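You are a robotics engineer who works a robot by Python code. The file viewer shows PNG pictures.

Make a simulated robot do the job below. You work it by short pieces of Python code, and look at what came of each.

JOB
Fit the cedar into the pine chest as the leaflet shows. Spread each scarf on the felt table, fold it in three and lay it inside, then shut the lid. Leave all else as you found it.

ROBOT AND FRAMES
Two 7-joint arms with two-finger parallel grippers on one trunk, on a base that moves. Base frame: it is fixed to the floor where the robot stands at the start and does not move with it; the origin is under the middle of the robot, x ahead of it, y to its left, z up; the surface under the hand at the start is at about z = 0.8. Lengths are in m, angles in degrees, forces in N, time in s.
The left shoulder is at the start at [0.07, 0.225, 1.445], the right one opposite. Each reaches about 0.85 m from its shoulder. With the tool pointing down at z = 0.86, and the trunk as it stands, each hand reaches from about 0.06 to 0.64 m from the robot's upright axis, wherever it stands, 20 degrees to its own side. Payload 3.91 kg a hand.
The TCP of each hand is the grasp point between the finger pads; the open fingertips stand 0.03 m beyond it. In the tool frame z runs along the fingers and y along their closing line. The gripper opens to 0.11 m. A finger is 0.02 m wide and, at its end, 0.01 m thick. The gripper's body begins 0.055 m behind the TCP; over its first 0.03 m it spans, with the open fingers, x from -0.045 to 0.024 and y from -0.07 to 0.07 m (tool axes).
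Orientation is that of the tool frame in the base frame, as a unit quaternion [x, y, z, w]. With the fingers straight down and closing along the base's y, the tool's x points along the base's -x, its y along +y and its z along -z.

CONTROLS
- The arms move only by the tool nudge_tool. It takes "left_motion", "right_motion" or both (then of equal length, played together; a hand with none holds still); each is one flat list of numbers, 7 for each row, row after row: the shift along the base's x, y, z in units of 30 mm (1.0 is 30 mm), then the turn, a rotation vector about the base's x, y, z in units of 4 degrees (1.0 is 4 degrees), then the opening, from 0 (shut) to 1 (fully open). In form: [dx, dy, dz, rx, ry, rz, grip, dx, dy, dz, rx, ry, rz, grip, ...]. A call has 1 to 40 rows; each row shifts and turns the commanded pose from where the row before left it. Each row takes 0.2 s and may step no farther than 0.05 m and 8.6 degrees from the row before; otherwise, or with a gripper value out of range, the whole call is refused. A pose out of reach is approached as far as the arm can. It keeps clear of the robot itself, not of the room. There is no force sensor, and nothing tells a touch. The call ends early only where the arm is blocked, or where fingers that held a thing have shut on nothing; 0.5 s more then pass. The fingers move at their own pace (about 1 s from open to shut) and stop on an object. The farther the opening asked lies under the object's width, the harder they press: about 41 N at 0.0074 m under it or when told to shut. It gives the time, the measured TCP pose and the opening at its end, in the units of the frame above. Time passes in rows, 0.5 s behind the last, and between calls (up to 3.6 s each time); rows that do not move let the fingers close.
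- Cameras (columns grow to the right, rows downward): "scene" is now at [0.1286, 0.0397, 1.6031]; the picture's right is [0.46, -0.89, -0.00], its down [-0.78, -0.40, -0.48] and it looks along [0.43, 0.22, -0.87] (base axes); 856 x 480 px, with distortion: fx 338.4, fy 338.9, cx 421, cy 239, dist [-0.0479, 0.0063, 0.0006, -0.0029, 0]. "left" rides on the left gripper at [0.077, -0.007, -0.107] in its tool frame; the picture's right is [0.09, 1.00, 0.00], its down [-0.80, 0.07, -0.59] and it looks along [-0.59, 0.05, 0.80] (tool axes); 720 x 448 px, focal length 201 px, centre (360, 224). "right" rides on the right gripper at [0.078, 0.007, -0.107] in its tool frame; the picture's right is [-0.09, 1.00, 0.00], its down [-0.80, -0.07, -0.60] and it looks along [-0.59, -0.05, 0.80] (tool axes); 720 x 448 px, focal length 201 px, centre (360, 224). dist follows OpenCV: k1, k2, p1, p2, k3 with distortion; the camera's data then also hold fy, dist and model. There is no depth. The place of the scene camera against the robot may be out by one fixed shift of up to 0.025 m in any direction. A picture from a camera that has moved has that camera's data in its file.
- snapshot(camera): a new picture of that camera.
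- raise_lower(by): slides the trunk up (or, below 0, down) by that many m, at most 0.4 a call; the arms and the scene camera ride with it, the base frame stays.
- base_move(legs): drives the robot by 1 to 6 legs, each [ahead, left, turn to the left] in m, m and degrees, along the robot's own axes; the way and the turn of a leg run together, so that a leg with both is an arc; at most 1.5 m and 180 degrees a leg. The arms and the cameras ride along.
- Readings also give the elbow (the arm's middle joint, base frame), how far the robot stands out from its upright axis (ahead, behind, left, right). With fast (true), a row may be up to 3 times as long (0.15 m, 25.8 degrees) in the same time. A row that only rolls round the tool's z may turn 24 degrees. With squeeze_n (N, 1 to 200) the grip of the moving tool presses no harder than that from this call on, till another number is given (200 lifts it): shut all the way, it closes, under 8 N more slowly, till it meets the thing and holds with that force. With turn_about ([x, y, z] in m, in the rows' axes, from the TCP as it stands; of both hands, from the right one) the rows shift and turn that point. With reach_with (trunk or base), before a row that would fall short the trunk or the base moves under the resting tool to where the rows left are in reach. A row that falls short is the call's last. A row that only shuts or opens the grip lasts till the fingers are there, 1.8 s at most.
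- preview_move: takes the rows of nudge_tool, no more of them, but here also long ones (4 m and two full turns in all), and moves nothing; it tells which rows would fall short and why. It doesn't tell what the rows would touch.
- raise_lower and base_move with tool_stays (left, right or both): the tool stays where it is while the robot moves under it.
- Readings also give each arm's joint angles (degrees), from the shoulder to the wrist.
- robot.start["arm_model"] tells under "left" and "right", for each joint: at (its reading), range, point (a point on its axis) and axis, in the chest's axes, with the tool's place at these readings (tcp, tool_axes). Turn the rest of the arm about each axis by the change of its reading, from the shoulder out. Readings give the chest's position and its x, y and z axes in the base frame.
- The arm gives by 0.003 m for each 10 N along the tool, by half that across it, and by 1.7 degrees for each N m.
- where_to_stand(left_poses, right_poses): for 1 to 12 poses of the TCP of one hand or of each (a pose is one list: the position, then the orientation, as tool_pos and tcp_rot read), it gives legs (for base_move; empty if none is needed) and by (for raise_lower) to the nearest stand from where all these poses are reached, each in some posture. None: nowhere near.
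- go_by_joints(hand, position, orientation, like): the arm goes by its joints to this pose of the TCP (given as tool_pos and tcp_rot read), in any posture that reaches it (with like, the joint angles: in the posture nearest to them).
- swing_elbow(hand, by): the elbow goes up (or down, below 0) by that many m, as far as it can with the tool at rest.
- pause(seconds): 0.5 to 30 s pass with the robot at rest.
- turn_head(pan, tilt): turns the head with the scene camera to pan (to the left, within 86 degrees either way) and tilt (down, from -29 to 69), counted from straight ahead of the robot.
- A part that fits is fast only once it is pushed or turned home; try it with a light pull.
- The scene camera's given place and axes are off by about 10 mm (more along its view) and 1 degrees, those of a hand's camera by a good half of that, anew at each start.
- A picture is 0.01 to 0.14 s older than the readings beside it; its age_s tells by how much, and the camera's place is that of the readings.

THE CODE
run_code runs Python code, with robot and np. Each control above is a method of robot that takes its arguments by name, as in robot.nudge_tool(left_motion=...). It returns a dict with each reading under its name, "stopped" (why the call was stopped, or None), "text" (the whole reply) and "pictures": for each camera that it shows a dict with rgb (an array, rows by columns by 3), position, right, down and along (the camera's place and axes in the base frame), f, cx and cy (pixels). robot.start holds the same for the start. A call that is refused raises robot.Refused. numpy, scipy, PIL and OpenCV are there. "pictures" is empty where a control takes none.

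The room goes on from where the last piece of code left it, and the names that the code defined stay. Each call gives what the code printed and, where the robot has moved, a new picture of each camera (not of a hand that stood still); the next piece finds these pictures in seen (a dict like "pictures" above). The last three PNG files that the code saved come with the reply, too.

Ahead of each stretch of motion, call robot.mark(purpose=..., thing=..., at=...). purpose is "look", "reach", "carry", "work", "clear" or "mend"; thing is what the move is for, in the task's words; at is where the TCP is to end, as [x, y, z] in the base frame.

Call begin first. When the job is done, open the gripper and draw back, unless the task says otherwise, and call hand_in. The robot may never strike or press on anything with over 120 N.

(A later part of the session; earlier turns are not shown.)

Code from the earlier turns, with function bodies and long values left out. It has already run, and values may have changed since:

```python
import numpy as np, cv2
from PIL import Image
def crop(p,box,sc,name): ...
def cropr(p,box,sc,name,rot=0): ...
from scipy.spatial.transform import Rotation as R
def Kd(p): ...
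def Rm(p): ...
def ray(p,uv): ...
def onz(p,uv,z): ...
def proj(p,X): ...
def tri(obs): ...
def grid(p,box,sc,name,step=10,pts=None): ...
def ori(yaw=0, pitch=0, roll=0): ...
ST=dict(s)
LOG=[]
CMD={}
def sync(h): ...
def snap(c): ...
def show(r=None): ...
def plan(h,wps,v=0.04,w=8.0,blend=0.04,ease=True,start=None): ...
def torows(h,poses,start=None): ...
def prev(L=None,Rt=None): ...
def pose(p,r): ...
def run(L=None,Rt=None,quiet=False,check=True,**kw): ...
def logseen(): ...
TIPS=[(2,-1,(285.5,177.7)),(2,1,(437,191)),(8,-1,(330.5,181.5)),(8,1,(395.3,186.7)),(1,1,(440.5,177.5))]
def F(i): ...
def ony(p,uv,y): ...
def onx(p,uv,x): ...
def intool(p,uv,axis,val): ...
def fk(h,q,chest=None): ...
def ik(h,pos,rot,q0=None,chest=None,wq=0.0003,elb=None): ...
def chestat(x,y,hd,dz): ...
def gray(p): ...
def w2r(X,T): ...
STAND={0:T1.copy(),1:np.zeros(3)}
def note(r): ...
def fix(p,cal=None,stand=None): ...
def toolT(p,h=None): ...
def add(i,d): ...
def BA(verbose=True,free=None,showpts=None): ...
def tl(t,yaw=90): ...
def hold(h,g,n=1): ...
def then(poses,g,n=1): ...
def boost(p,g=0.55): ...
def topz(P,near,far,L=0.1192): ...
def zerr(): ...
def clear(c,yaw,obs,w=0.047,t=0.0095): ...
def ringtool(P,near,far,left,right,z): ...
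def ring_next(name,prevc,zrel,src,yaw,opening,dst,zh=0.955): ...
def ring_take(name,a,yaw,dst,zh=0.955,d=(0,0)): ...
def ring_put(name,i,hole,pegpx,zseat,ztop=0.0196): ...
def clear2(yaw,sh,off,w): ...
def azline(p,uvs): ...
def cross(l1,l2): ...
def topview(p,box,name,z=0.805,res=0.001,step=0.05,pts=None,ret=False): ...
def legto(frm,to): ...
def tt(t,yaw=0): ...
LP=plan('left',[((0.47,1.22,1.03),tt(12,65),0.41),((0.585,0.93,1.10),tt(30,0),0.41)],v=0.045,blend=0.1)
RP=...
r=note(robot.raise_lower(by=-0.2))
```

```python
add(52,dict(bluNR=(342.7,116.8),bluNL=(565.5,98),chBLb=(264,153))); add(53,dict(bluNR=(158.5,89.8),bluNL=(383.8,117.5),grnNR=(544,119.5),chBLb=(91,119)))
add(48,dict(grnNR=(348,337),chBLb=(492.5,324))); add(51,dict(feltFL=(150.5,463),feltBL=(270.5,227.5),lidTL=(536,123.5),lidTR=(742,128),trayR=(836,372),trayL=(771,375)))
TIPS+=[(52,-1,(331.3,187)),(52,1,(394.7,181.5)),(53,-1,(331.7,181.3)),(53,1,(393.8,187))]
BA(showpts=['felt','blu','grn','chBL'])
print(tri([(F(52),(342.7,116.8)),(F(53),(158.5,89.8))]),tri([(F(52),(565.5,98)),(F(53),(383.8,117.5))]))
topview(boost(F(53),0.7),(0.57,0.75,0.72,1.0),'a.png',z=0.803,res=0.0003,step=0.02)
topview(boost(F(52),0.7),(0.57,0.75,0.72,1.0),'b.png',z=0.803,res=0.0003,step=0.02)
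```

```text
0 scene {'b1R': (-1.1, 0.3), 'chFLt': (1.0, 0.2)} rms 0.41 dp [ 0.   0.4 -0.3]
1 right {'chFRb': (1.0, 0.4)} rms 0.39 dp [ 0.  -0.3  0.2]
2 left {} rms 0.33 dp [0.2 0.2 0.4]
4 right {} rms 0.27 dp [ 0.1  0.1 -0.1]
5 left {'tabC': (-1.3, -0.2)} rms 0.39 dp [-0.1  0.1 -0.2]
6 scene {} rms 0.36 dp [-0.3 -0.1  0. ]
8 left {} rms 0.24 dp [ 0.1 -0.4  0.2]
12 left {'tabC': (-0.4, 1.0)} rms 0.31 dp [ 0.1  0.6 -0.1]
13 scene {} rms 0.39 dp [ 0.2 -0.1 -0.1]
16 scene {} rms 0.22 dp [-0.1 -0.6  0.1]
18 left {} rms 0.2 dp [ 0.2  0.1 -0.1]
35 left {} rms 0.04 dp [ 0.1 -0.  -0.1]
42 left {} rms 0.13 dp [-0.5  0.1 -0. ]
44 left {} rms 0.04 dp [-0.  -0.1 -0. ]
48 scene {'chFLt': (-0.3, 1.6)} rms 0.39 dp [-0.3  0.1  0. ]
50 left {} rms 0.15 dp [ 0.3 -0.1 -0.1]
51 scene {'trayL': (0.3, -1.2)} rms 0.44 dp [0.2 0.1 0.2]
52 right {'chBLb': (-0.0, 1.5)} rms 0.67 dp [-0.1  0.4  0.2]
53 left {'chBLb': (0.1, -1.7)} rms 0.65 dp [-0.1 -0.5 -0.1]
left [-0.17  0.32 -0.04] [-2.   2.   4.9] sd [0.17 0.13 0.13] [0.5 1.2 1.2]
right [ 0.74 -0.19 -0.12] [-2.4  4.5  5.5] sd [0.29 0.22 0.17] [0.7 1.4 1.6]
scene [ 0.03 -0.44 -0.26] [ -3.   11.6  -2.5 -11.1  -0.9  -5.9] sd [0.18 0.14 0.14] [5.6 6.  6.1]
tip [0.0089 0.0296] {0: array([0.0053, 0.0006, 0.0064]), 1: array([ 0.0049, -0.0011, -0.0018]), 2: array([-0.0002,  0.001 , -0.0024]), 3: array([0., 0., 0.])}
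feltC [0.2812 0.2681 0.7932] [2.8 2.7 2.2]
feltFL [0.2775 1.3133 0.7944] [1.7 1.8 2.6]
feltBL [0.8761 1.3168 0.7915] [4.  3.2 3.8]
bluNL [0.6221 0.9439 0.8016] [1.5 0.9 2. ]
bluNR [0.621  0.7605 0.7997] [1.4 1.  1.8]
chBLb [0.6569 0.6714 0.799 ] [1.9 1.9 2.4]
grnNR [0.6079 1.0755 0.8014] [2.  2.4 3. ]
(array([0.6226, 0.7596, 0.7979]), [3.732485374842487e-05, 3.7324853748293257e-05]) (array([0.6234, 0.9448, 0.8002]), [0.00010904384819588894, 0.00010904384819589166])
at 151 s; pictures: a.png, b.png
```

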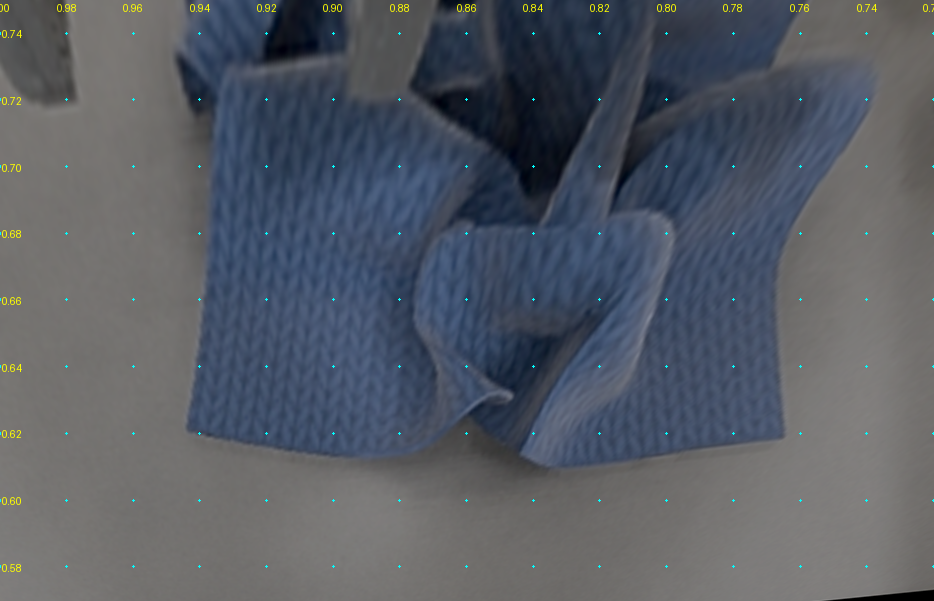

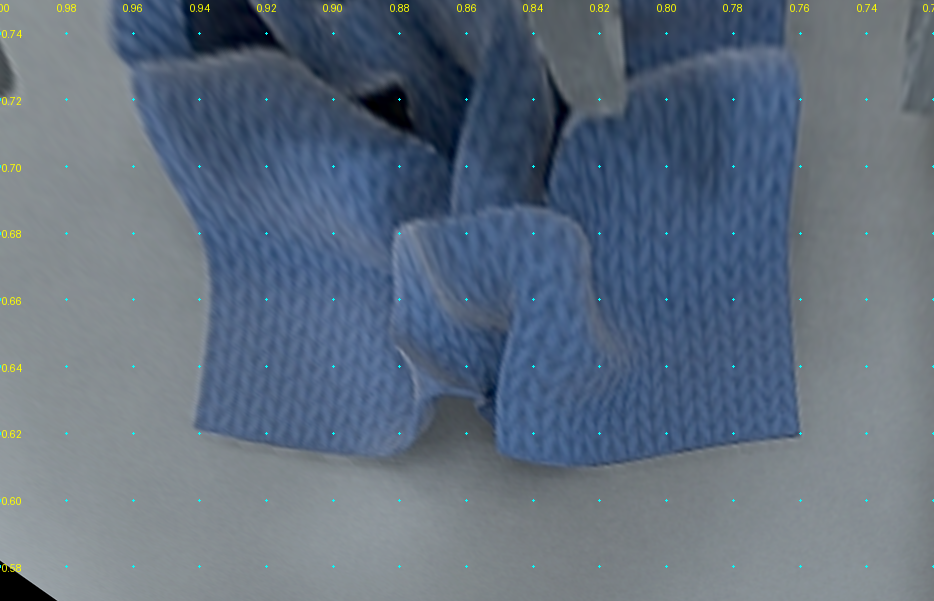

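```python
def err(h): return np.array(ST[h+'_tool_pos'])-CMD[h][0]
def two(wl,wr,**kw):
    A=plan('left',wl,**kw); B=plan('right',wr,**kw)
    def rs(h,X,n):
        if len(X)==n: return X
        X=[tuple(CMD[h])]+X; o=[]
        for t in np.linspace(0,len(X)-1,n+1)[1:]:
            k=min(int(t),len(X)-2); a=t-k
            o.append((X[k][0]*(1-a)+X[k+1][0]*a,R.from_rotvec((X[k+1][1]*X[k][1].inv()).as_rotvec()*a)*X[k][1],X[k][2]*(1-a)+X[k+1][2]*a))
        return o
    n=max(len(A),len(B)); return rs('left',A,n),rs('right',B,n)
robot.mark(purpose='reach',thing='blue scarf, near corners',at=[0.63,0.916,0.83])
g=0.042/0.11
A,B=two([((0.630,0.9165,0.845),tt(30),g,0.025),((0.630,0.9165,0.830),None,None,0.006)],[((0.630,0.788,0.845),tt(30),g,0.025),((0.630,0.788,0.830),None,None,0.006)],blend=0.005)
run(A,B)
```

```text
stopped: None | t 152.2 | base [-0.015, 0.8636, 0.1] trunk [-0.741, 0.199] out [0.67, 0.26, 0.29, 0.29]
left [0.63, 0.9161, 0.8321] [-0.001, 0.965, 0.002, 0.262] w 0.0413 err mm [ 0.  -0.4  2.1] deg [ 0.2 -0.4  0.2] j [28.5, 1.2, -32.0, 70.2, 0.3, -67.8, 31.5] elb [0.213, 1.086, 0.99]
right [0.6297, 0.7882, 0.8322] [-0.001, 0.965, 0.0, 0.261] w 0.042 err mm [-0.3  0.2  2.2] deg [-0.  -0.3  0.1] j [23.0, -7.1, -20.1, 72.0, 23.3, -65.7, -1.8] elb [0.191, 0.684, 0.98]
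pics {'scene': 51, 'right': 52, 'left': 53}
at 152 s; pictures: scene, right, left
```

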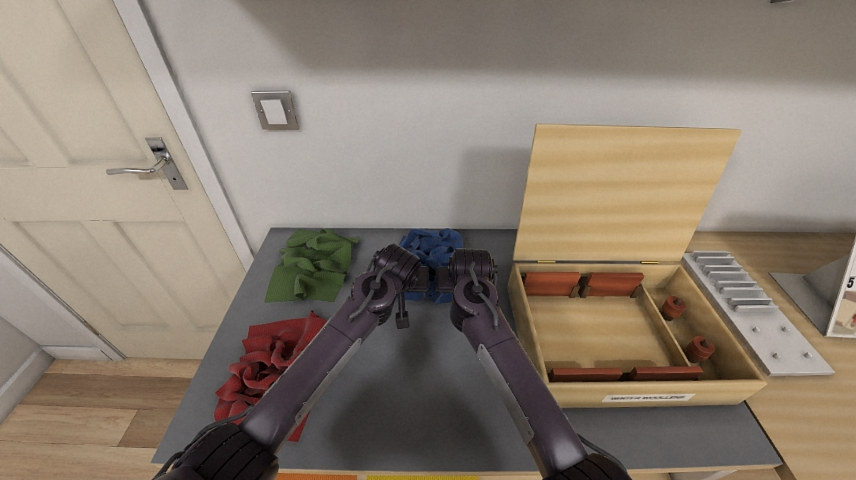

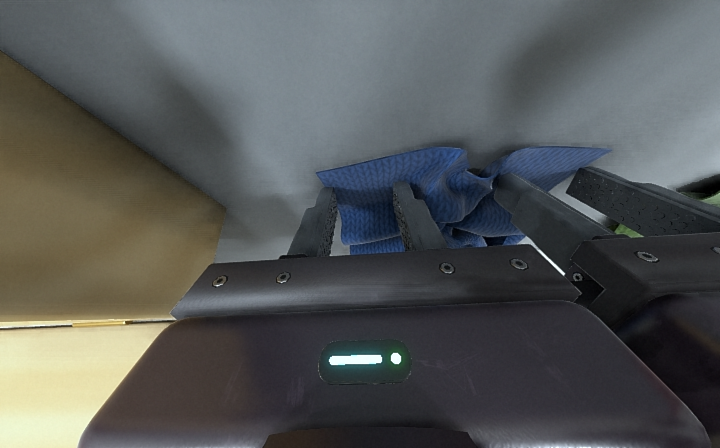

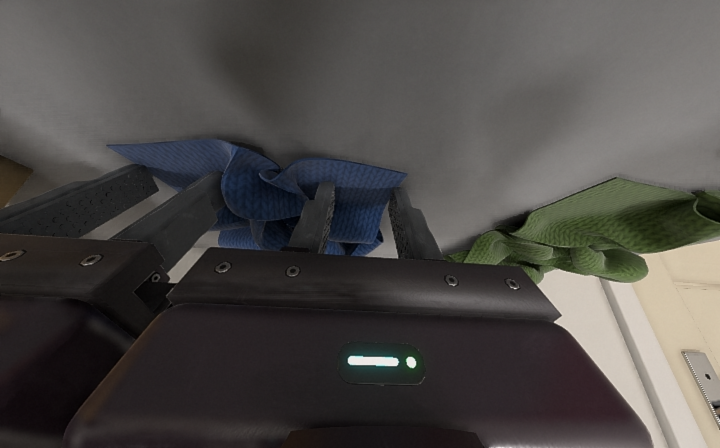

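```python
def closing(h,g0,n=8): return [(CMD[h][0].copy(),CMD[h][1],g0*(1-(k+1)/n)) for k in range(n)]
robot.mark(purpose='work',thing='pinch the blue scarf',at=[0.63,0.916,0.83])
run(closing('left',g),closing('right',g))
il,ir=snap('left')['id'],snap('right')['id']
def pair(il,ir,box=(280,130,460,260),sc=4,name='a.png',g=0.7):
    ims=[Image.fromarray(boost(LOG[k],g)['rgb']).crop(box).rotate(180).resize((int((box[2]-box[0])*sc),int((box[3]-box[1])*sc)),Image.BICUBIC) for k in(il,ir)]
    I=Image.new('RGB',(ims[0].width*2+6,ims[0].height)); I.paste(ims[0],(0,0)); I.paste(ims[1],(ims[0].width+6,0)); I.save(name)
pair(il,ir)
```

```text
stopped: None | t 156.1 | base [-0.015, 0.8636, 0.1] trunk [-0.741, 0.199] out [0.67, 0.26, 0.29, 0.29]
left [0.6303, 0.9157, 0.8321] [-0.001, 0.965, -0.001, 0.261] w 0.002 err mm [ 0.3 -0.8  2.1] deg [-0.1 -0.3  0.1] j [28.4, 0.9, -31.5, 70.2, 0.0, -67.8, 31.3] elb [0.213, 1.085, 0.99]
right [0.6305, 0.7885, 0.8325] [-0.001, 0.965, 0.001, 0.26] w 0.0022 err mm [0.5 0.5 2.5] deg [ 0.1 -0.2  0.1] j [23.1, -7.2, -20.0, 72.0, 23.1, -65.8, -1.8] elb [0.192, 0.684, 0.98]
pics {'scene': 51, 'right': 52, 'left': 53}
at 156 s; pictures: scene, right, left, a.png
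```

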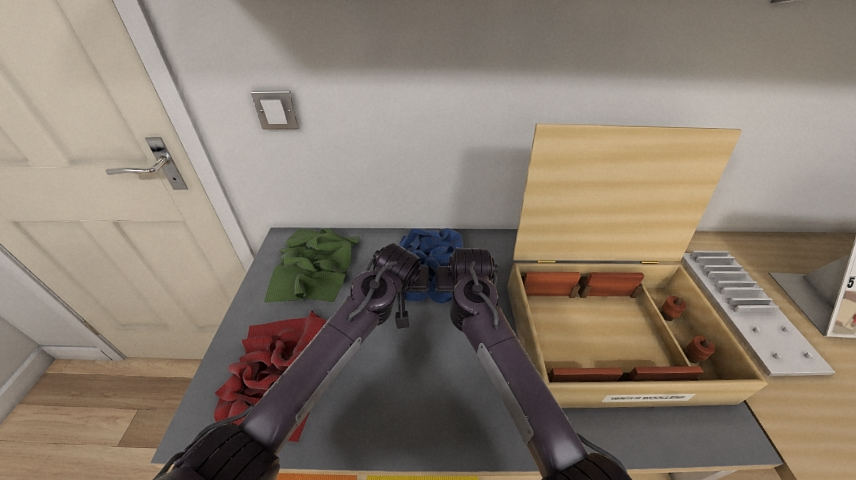

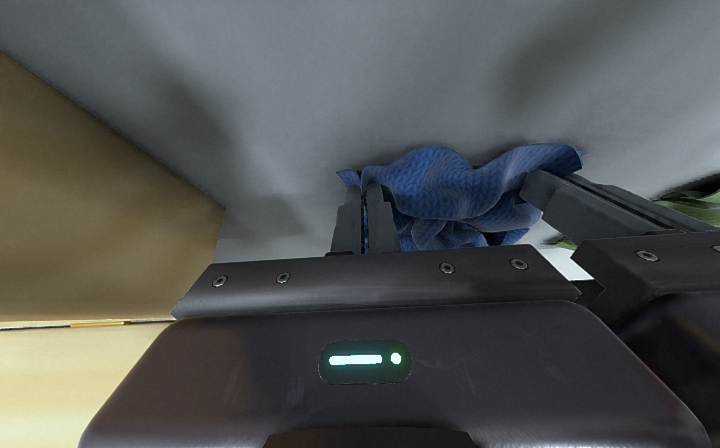

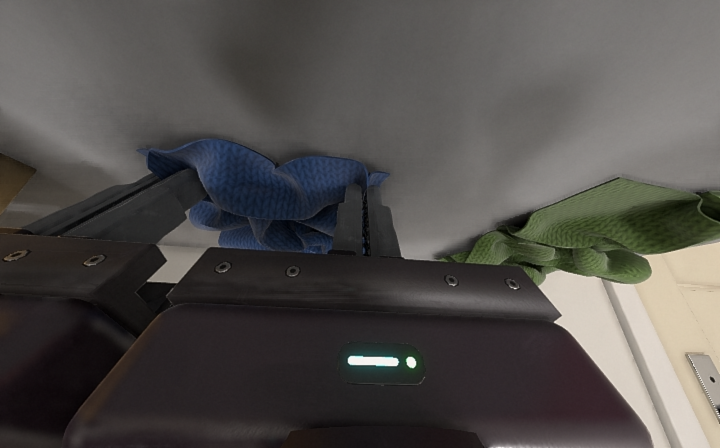

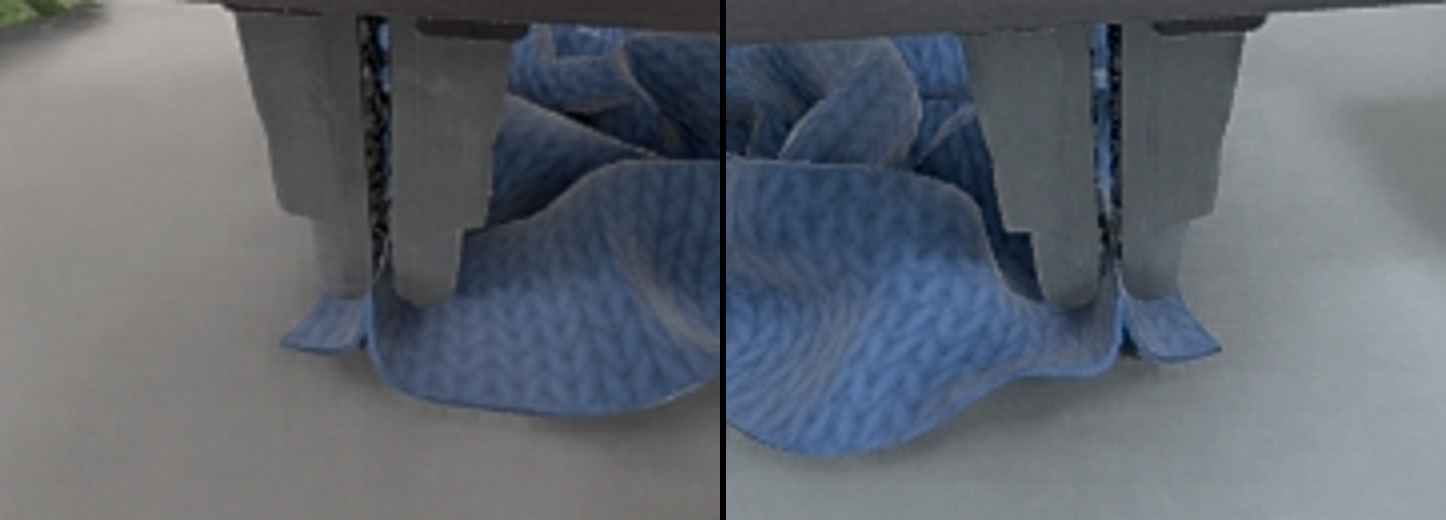

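```python
robot.mark(purpose='work',thing='lift the blue scarf to spread it',at=[0.70,0.92,1.10])
yc=0.8535
def sym(wps,yc,**kw):
    # wps: (x, spacing, z, tilt, grip[, v]) for the two hands about yc
    return two([((w[0],yc+w[1]/2,w[2]),tt(w[3]),w[4])+tuple(w[5:]) for w in wps],[((w[0],yc-w[1]/2,w[2]),tt(w[3]),w[4])+tuple(w[5:]) for w in wps],**kw)
A,B=sym([(0.635,0.130,0.88,32,0,0.02),(0.69,0.136,1.10,58,0,0.035)],yc)
run(A,B)
il,ir=snap('left')['id'],snap('right')['id']
```

```text
stopped: None | t 158.6 | base [-0.015, 0.8636, 0.1] trunk [-0.741, 0.199] out [0.74, 0.26, 0.33, 0.29]
left [0.6909, 0.921, 1.0999] [0.001, 0.875, 0.001, 0.484] w 0.002 err mm [ 0.9 -0.5 -0.1] deg [ 0.2  0.1 -0. ] j [43.7, 8.1, -36.7, 89.1, 6.8, -72.4, 30.5] elb [0.273, 1.121, 1.041]
right [0.6908, 0.7851, 1.0991] [0.001, 0.875, 0.002, 0.484] w 0.0022 err mm [ 0.8 -0.4 -0.9] deg [0.3 0.1 0. ] j [37.3, -0.7, -27.7, 90.2, 30.3, -69.3, -2.3] elb [0.254, 0.653, 1.018]
pics {'scene': 51, 'right': 55, 'left': 54}
at 159 s; pictures: scene, right, left
```

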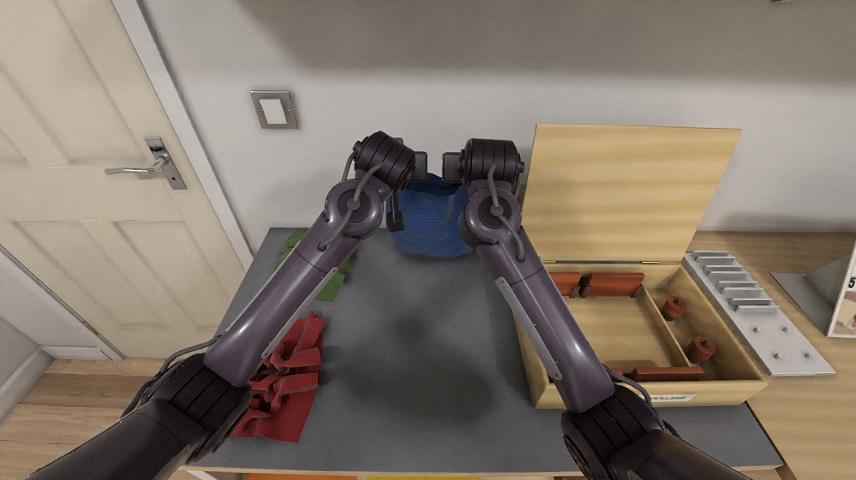

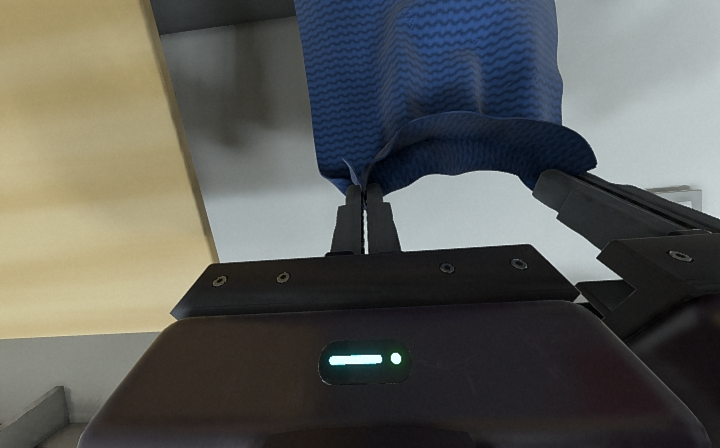

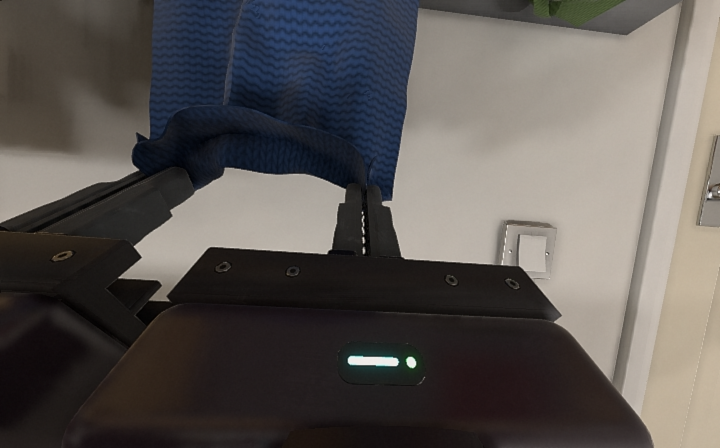

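```python
logseen(); print(il,ir)
PL,PR=F(il),F(ir)
def bluemask(p):
    a=p['rgb'].astype(int); return (a[...,2]>a[...,0]*1.35+4)
ml,mr=bluemask(PL),bluemask(PR)
for v in(5,40,80,110):
    ul=np.where(ml[v])[0]; ur=np.where(mr[v])[0]
    print(v,'L',onx(PL,(ul.max(),v),0.715),onx(PL,(ul.min(),v),0.715),'R',onx(PR,(ur.max(),v),0.715),onx(PR,(ur.min(),v),0.715))
S=F('scene'); print([onz(S,uv,0.803) for uv in[(396,252),(440,257),(474,253)]])
grid(boost(PL,0.6),(120,0,440,230),4,'a.png',step=20); grid(boost(PR,0.6),(290,0,610,230),4,'b.png',step=20); grid(boost(S,0.7),(370,150,500,280),7,'c.png')
```

```text
{'scene': 58, 'right': 59, 'left': 60}
56 57
5 L [0.715  0.9514 0.9492] [0.715  0.7807 0.9698] R [0.715  0.9201 0.9672] [0.715  0.7474 0.9453]
40 L [0.715  0.9501 0.9722] [0.715  0.7775 0.9918] R [0.715  0.9209 0.9897] [0.715  0.7494 0.9693]
80 L [0.715  0.9475 0.9993] [0.715  0.7754 1.0173] R [0.715 0.923 1.016] [0.715  0.7511 0.9971]
110 L [0.715  0.948  1.0199] [0.715  0.7741 1.0368] R [0.715  0.9227 1.0359] [0.715  0.7521 1.0184]
[array([0.7673, 0.9426, 0.803 ]), array([0.7504, 0.828 , 0.803 ]), array([0.7662, 0.7387, 0.803 ])]
at 159 s; pictures: a.png, b.png, c.png
```

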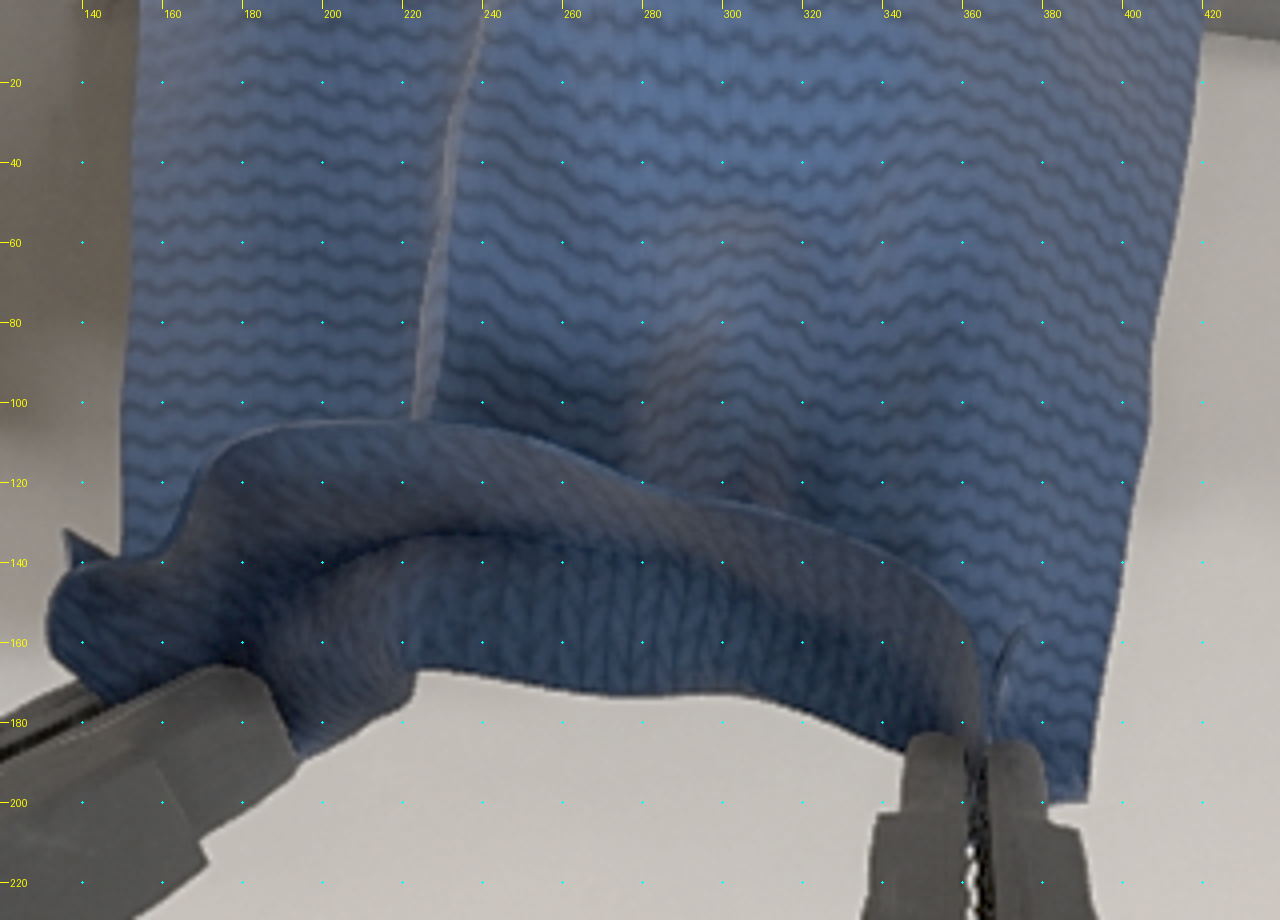

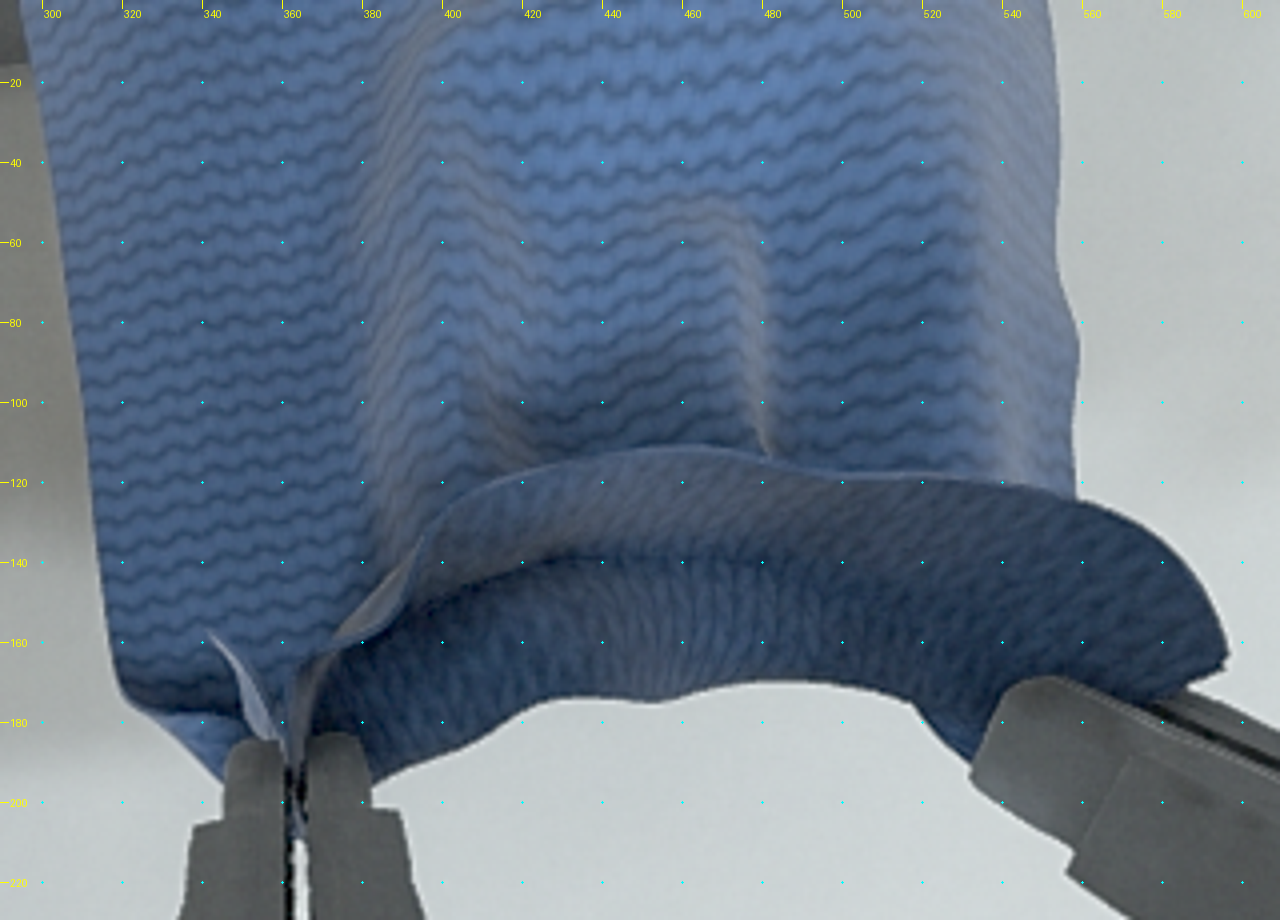

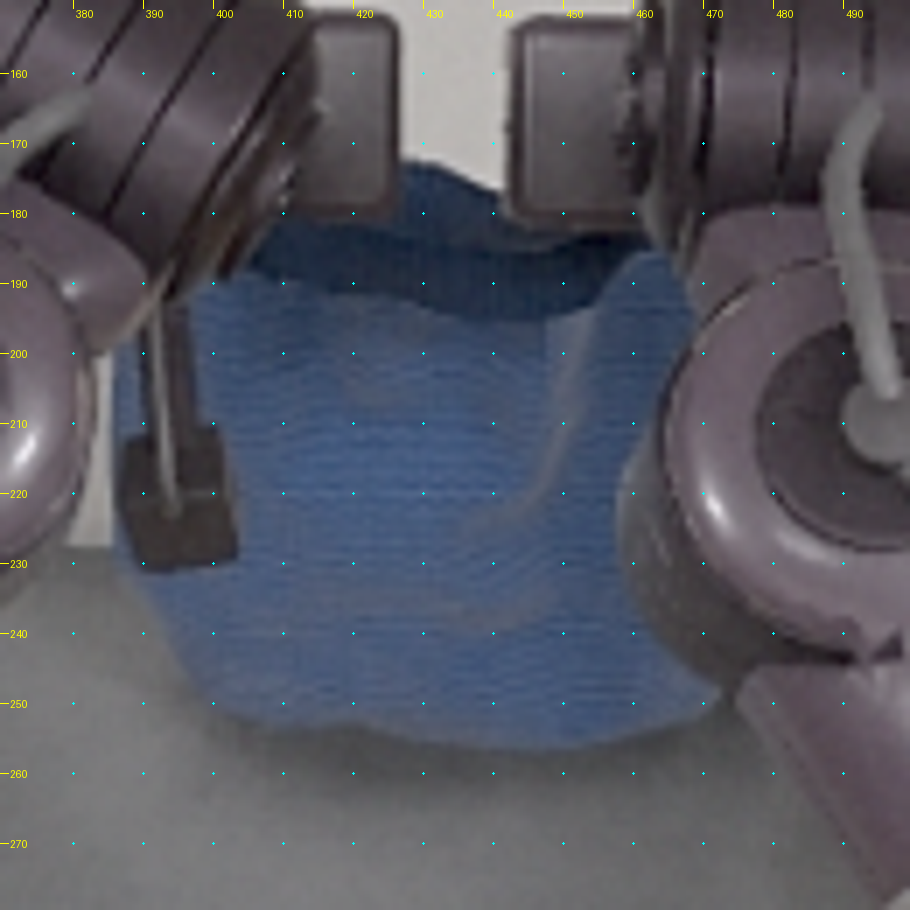

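```python
robot.mark(purpose='work',thing='lift the blue scarf to spread it',at=[0.715,0.927,1.255])
A,B=sym([(0.715,0.148,1.255,66,0,0.03)],yc)
run(A,B)
S=F(snap('scene')); grid(boost(S,0.7),(340,30,530,300),4.5,'c.png')
```

```text
stopped: None | t 160.9 | base [-0.015, 0.8636, 0.1] trunk [-0.741, 0.199] out [0.76, 0.26, 0.3, 0.28]
left [0.7158, 0.9272, 1.2546] [0.001, 0.838, -0.001, 0.545] w 0.002 err mm [ 0.8 -0.3 -0.4] deg [-0.  -0.1 -0.2] j [58.1, 3.3, -30.1, 85.3, 3.8, -76.2, 26.4] elb [0.319, 1.098, 1.102]
right [0.7163, 0.7787, 1.2535] [0.001, 0.84, 0.003, 0.543] w 0.0022 err mm [ 1.3 -0.8 -1.5] deg [0.4 0.2 0.1] j [54.4, -2.4, -24.6, 86.2, 28.3, -74.9, -3.4] elb [0.313, 0.662, 1.087]
pics {'scene': 58, 'right': 59, 'left': 60}
at 161 s; pictures: scene, right, left, c.png
```

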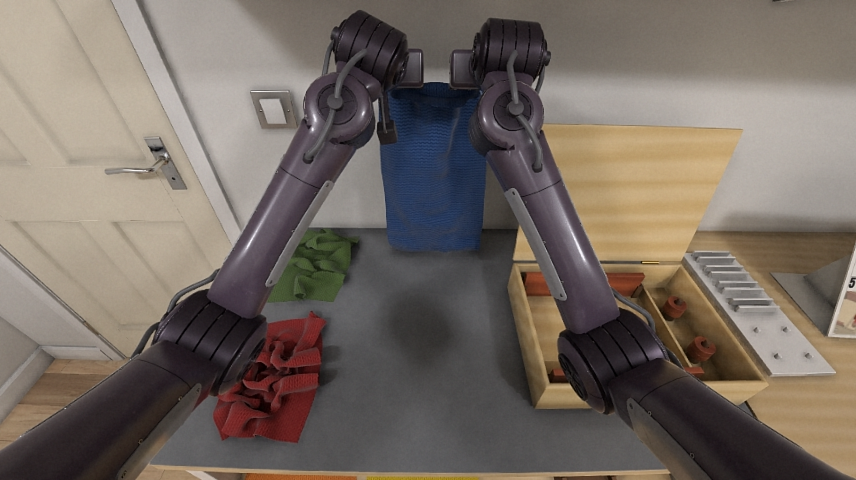

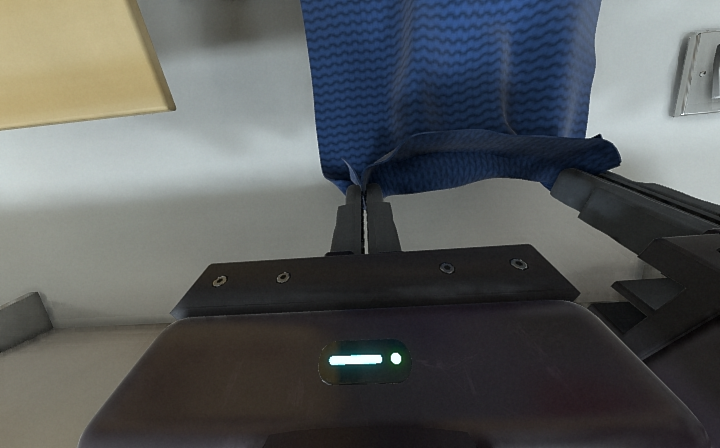

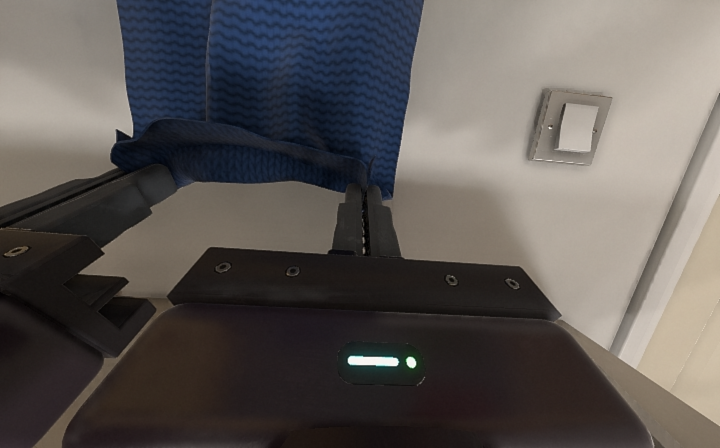

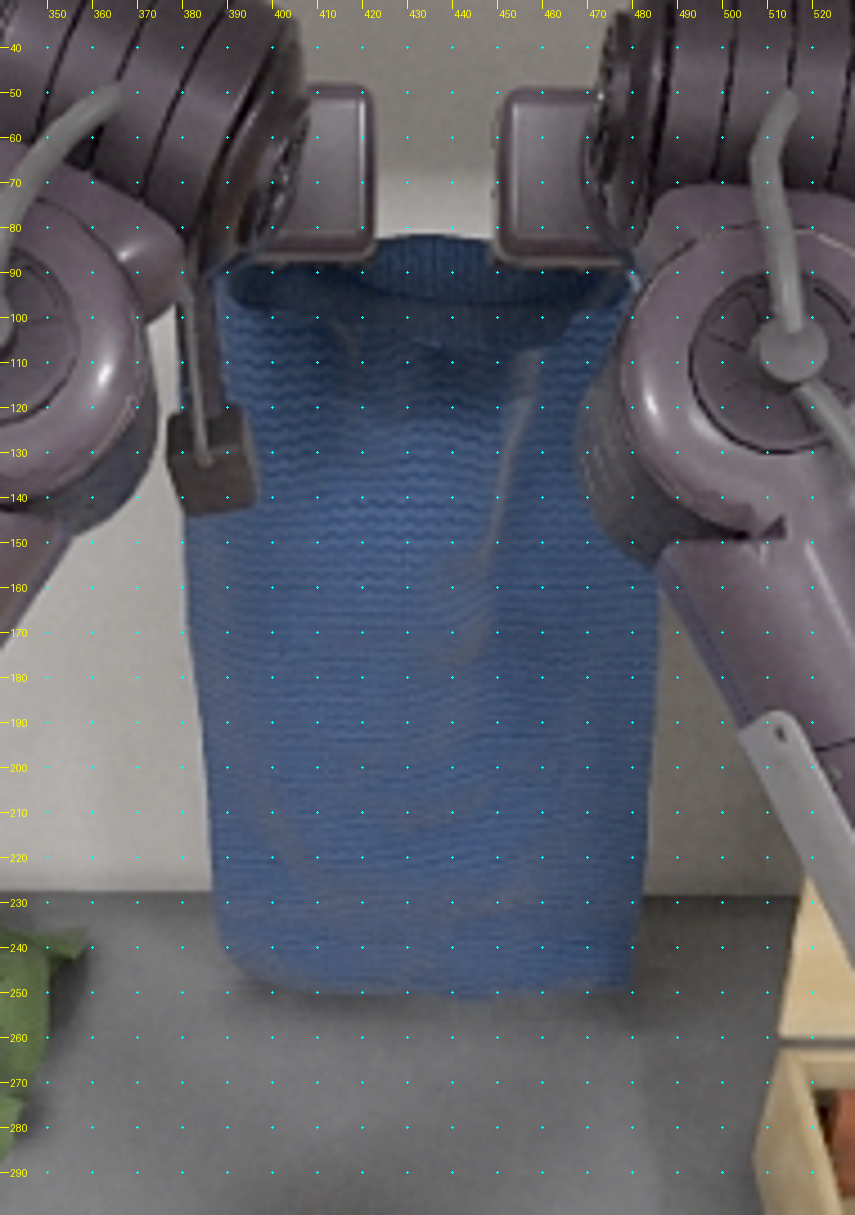

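```python
robot.mark(purpose='work',thing='lift the blue scarf to spread it',at=[0.735,0.929,1.315])
A,B=sym([(0.735,0.152,1.315,80,0,0.02)],yc)
run(A,B)
S=F(snap('scene')); grid(boost(S,0.7),(340,10,530,300),4.2,'c.png')
```

```text
stopped: None | t 162.8 | base [-0.015, 0.8636, 0.1] trunk [-0.741, 0.199] out [0.78, 0.26, 0.33, 0.28]
left [0.7359, 0.9291, 1.3138] [0.0, 0.767, 0.001, 0.641] w 0.002 err mm [ 0.9 -0.4 -1.2] deg [0.1 0.2 0.1] j [64.1, 7.8, -36.6, 82.8, 7.3, -65.0, 30.3] elb [0.331, 1.12, 1.13]
right [0.7357, 0.7777, 1.3133] [0.0, 0.767, 0.003, 0.642] w 0.0022 err mm [ 0.7  0.2 -1.7] deg [0.3 0.1 0.2] j [56.6, -3.5, -22.7, 84.4, 25.5, -61.2, -2.6] elb [0.318, 0.667, 1.097]
pics {'scene': 61, 'right': 59, 'left': 60}
at 163 s; pictures: scene, right, left, c.png
```

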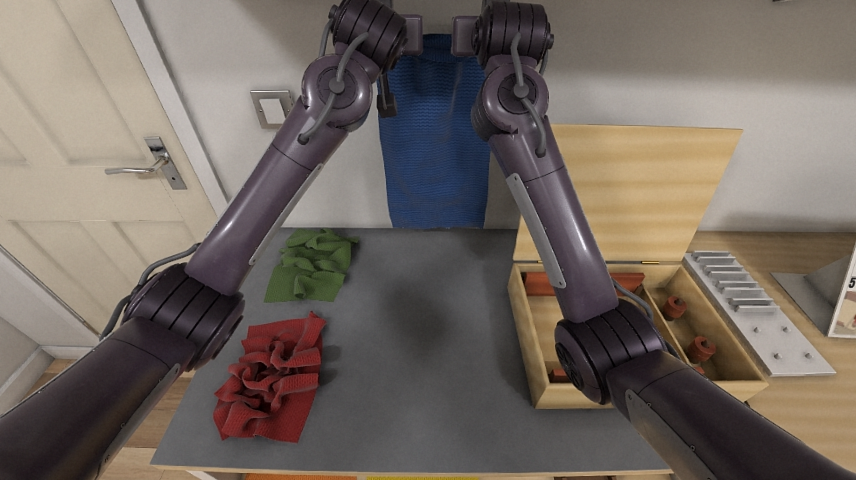

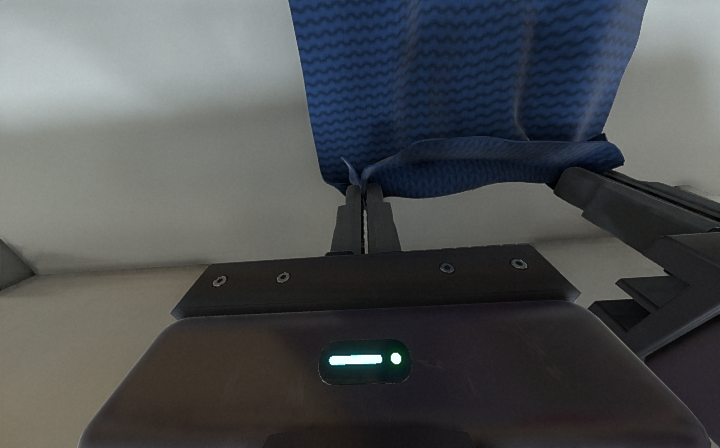

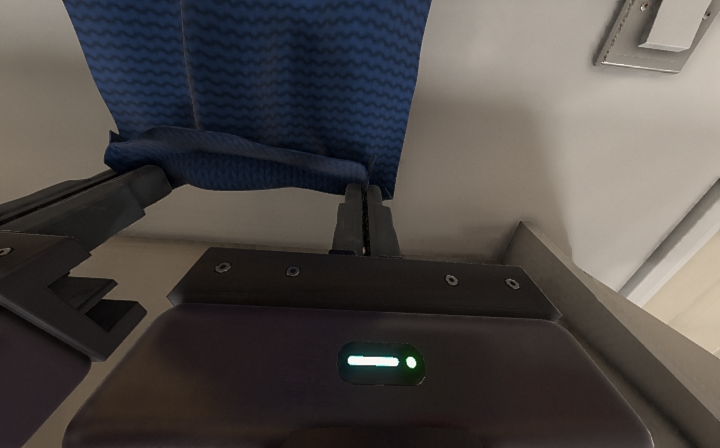

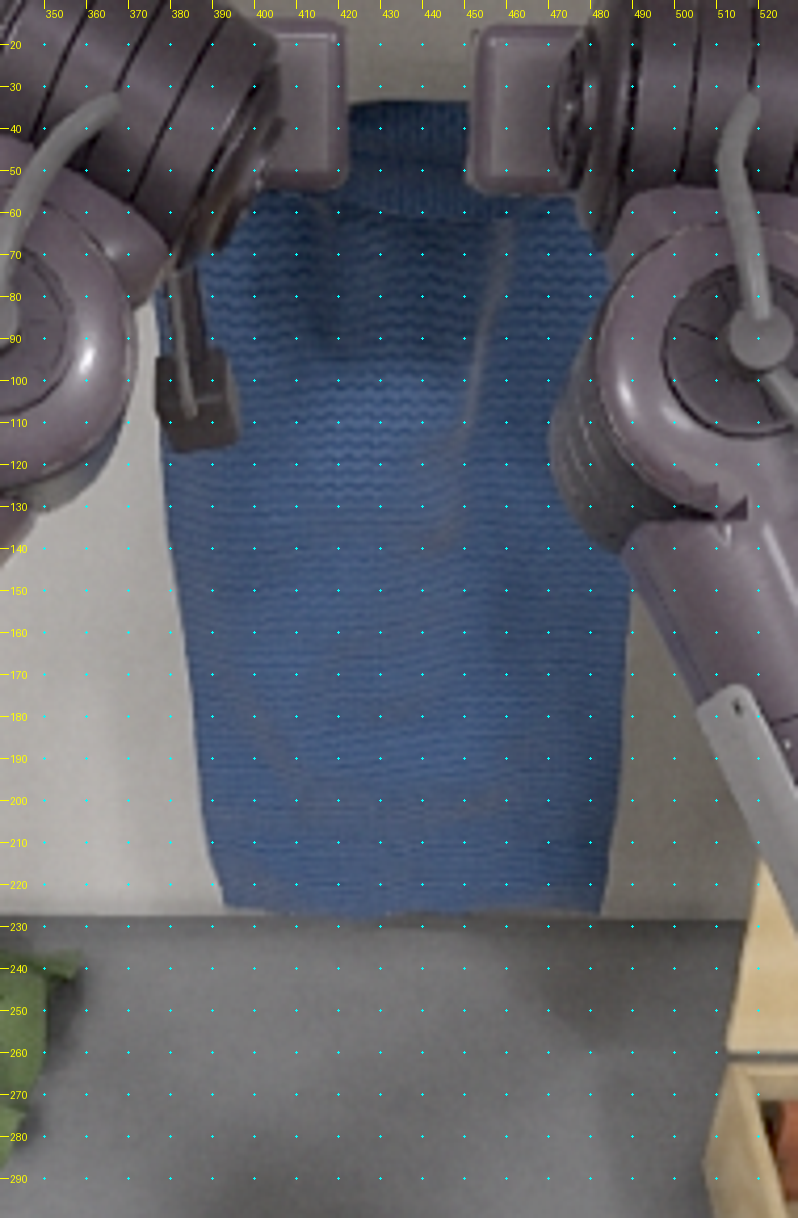

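```python
logseen(); PL,PR,S=F('left'),F('right'),F('scene')
ml,mr=bluemask(PL),bluemask(PR)
def edgept(side,v):
    ul=np.where(ml[v])[0]; uvl=(ul.max() if side>0 else ul.min(),v); best=None
    for v2 in range(0,120):
        ur=np.where(mr[v2])[0]
        if len(ur)==0: continue
        X,e=tri([(PL,uvl),(PR,(ur.max() if side>0 else ur.min(),v2))])
        if best is None or e[0]<best[1]: best=(X,e[0])
    return best
print(edgept(1,10),edgept(-1,30))
print([onx(S,uv,x) for x in(0.79,0.81) for uv in[(393,225),(482.5,226)]])
lay=[(0.755,0.152,1.275,78,0,0.015),(0.745,0.152,1.24,75,0,0.02),(0.56,0.152,1.09,55,0,0.03),(0.40,0.152,0.94,35,0,0.03),(0.325,0.152,0.86,24,0,0.025),(0.305,0.152,0.836,22,0,0.012)]
A,B=sym(lay,yc,blend=0.03); print(len(A),prev(A,B))
```

```text
{'scene': 63, 'right': 64, 'left': 65}
(array([0.789 , 0.9589, 1.2017]), 0.0070937234334205596) (array([0.7932, 0.742 , 1.2226]), 4.49990633262126e-05)
[array([0.79  , 0.9479, 0.8757]), array([0.79  , 0.7223, 0.875 ]), array([0.81  , 0.9503, 0.8589]), array([0.81  , 0.7179, 0.8582])]
29 every row is in reach
at 164 s; pictures: scene
```

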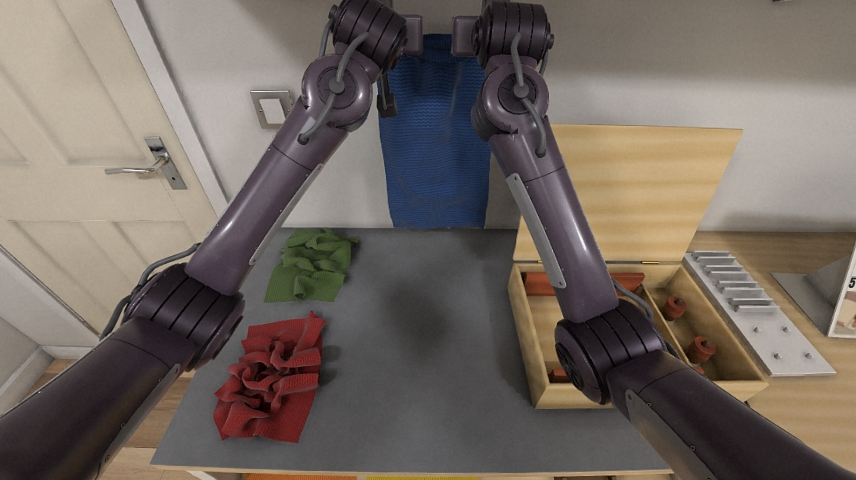

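```python
robot.mark(purpose='work',thing='spread the blue scarf on the felt table',at=[0.307,0.93,0.838])
lay=[(0.755,0.152,1.275,78,0,0.015),(0.745,0.152,1.24,75,0,0.02),(0.56,0.152,1.09,55,0,0.03),(0.40,0.152,0.94,35,0,0.03),(0.327,0.152,0.862,24,0,0.025),(0.307,0.152,0.840,22,0,0.012)]
A,B=sym(lay,yc+0.005,blend=0.03)
run(A,B)
S=F(snap('scene')); topview(boost(S,0.8),(0.25,0.9,0.62,1.12),'c.png',z=0.802,res=0.0007)
```

```text
stopped: None | t 170.6 | base [-0.015, 0.8636, 0.1] trunk [-0.741, 0.199] out [0.34, 0.26, 0.47, 0.46]
left [0.308, 0.9343, 0.8392] [-0.002, 0.982, -0.001, 0.189] w 0.002 err mm [ 1.  -0.2 -0.8] deg [-0.2  0.2  0.2] j [3.9, 37.0, -63.2, 127.7, 19.0, -86.9, 49.8] elb [0.08, 1.255, 0.996]
right [0.308, 0.7824, 0.8392] [0.002, 0.982, 0.001, 0.189] w 0.0022 err mm [ 1.  -0.1 -0.8] deg [ 0.2  0.2 -0.2] j [12.0, 37.1, -77.4, 126.7, 58.6, -87.4, 21.9] elb [0.116, 0.474, 1.001]
pics {'scene': 63, 'right': 64, 'left': 65}
at 171 s; pictures: scene, right, left, c.png
```

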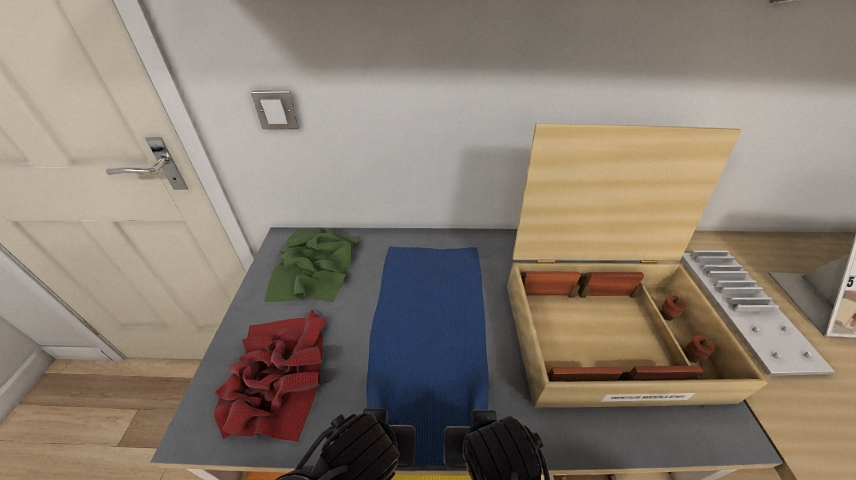

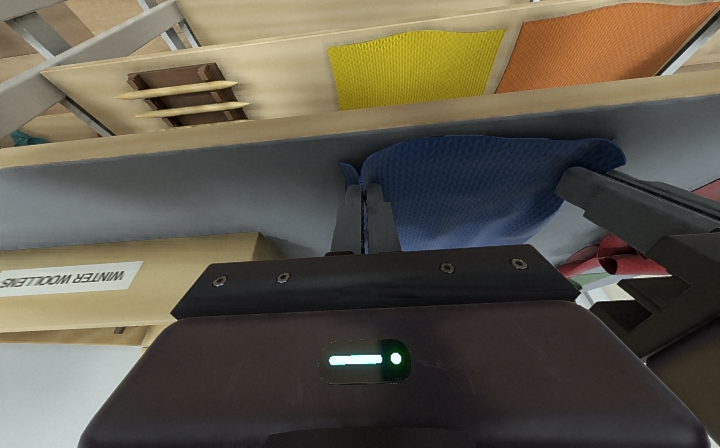

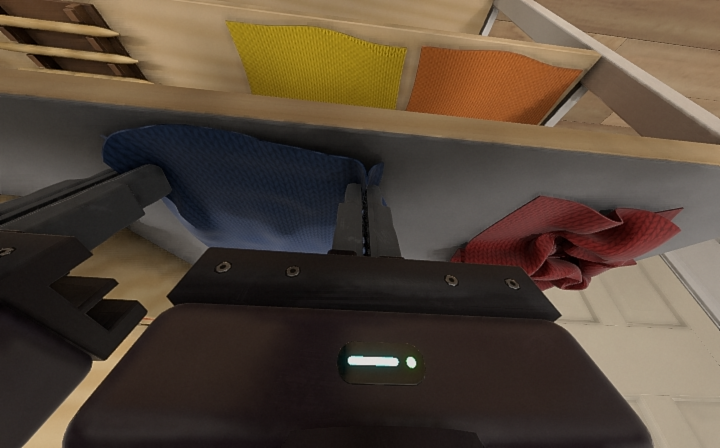

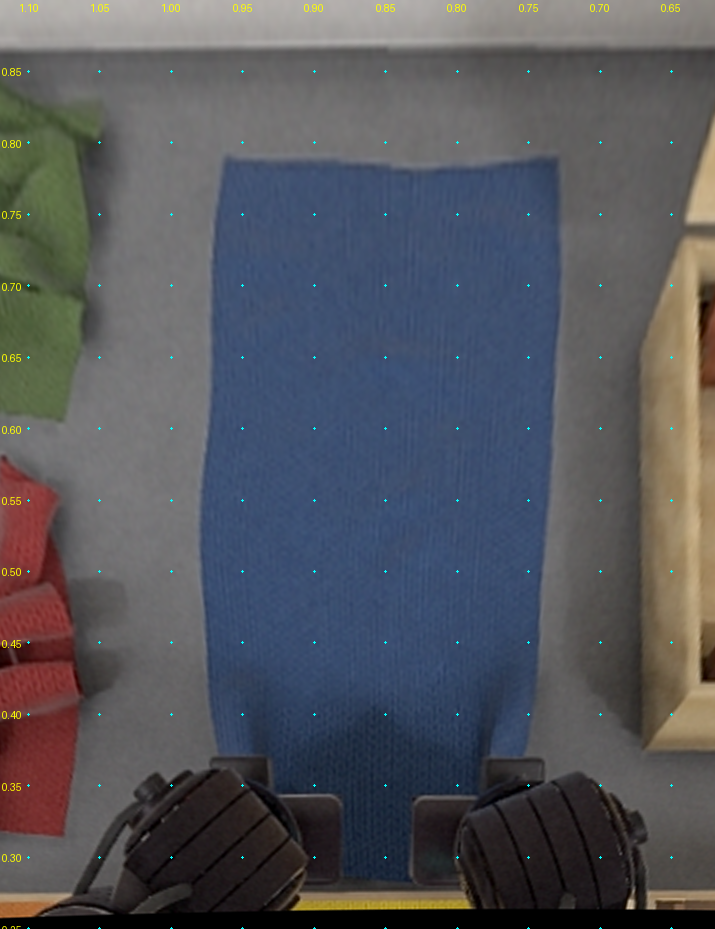

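```python
yc=0.8585
robot.mark(purpose='work',thing='smooth the blue scarf\'s corners',at=[0.307,0.955,0.832])
def rows2(ws,yc):
    return [(np.array([w[0],yc+w[1]/2,w[2]]),tt(w[3]),w[4]/0.11) for w in ws],[(np.array([w[0],yc-w[1]/2,w[2]]),tt(w[3]),w[4]/0.11) for w in ws]
ws=[(0.307,0.152,0.835,22,0),(0.307,0.152,0.8315,22,0)]+[(0.307,0.152+max(w-0.009,0),0.8315,22,w) for w in(0.013,0.020,0.027,0.034,0.041,0.046)]+[(0.307,0.194,0.8315,22,0.046)]
run(*rows2(ws,yc))
robot.mark(purpose='clear',thing='blue scarf',at=[0.304,0.955,0.86])
run(*rows2([(0.306,0.194,0.842,22,0.046),(0.303,0.196,0.862,24,0.046)],yc))
il,ir=snap('left')['id'],snap('right')['id']
def top2(il,ir,box,name,z=0.802,res=0.0004,pts=None,step=0.02):
    a=topview(boost(F(il),0.65),box,None,z=z,res=res,step=step,pts=pts); b=topview(boost(F(ir),0.65),box,None,z=z,res=res,step=step,pts=pts)
    I=Image.new('RGB',(a.width,a.height*2+5)); I.paste(a,(0,0)); I.paste(b,(0,a.height+5)); I.save(name)
top2(il,ir,(0.26,0.42,0.68,1.04),'a.png',res=0.0003)
```

```text
stopped: None | t 172.8 | base [-0.015, 0.8636, 0.1] trunk [-0.741, 0.199] out [0.34, 0.26, 0.48, 0.46]
left [0.3074, 0.9545, 0.8328] [0.0, 0.982, -0.001, 0.189] w 0.046 err mm [ 0.4 -1.   1.3] deg [-0.1  0.2 -0. ] j [-2.5, 38.4, -57.1, 128.5, 19.3, -83.6, 45.3] elb [0.054, 1.262, 0.999]
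right [0.3082, 0.763, 0.8328] [-0.002, 0.981, 0.001, 0.192] w 0.0457 err mm [1.2 1.5 1.3] deg [ 0.1 -0.1  0.2] j [1.3, 36.7, -66.8, 127.4, 58.6, -82.8, 13.3] elb [0.073, 0.474, 0.994]
pics {'scene': 66, 'right': 64, 'left': 65}
stopped: None | t 173.7 | base [-0.015, 0.8636, 0.1] trunk [-0.741, 0.199] out [0.34, 0.26, 0.49, 0.48]
left [0.3036, 0.9568, 0.8617] [0.0, 0.978, 0.0, 0.208] w 0.0462 err mm [ 0.6  0.3 -0.3] deg [ 0. -0.  0.] j [3.3, 43.2, -62.6, 133.8, 19.2, -86.5, 50.9] elb [0.077, 1.281, 1.015]
right [0.3047, 0.7604, 0.8612] [-0.001, 0.978, -0.001, 0.208] w 0.046 err mm [ 1.7 -0.1 -0.8] deg [-0.1 -0.   0.1] j [16.6, 43.7, -82.3, 132.7, 60.4, -87.4, 24.3] elb [0.128, 0.446, 1.025]
pics {'scene': 66, 'right': 64, 'left': 65}
at 174 s; pictures: scene, right, left, a.png
```

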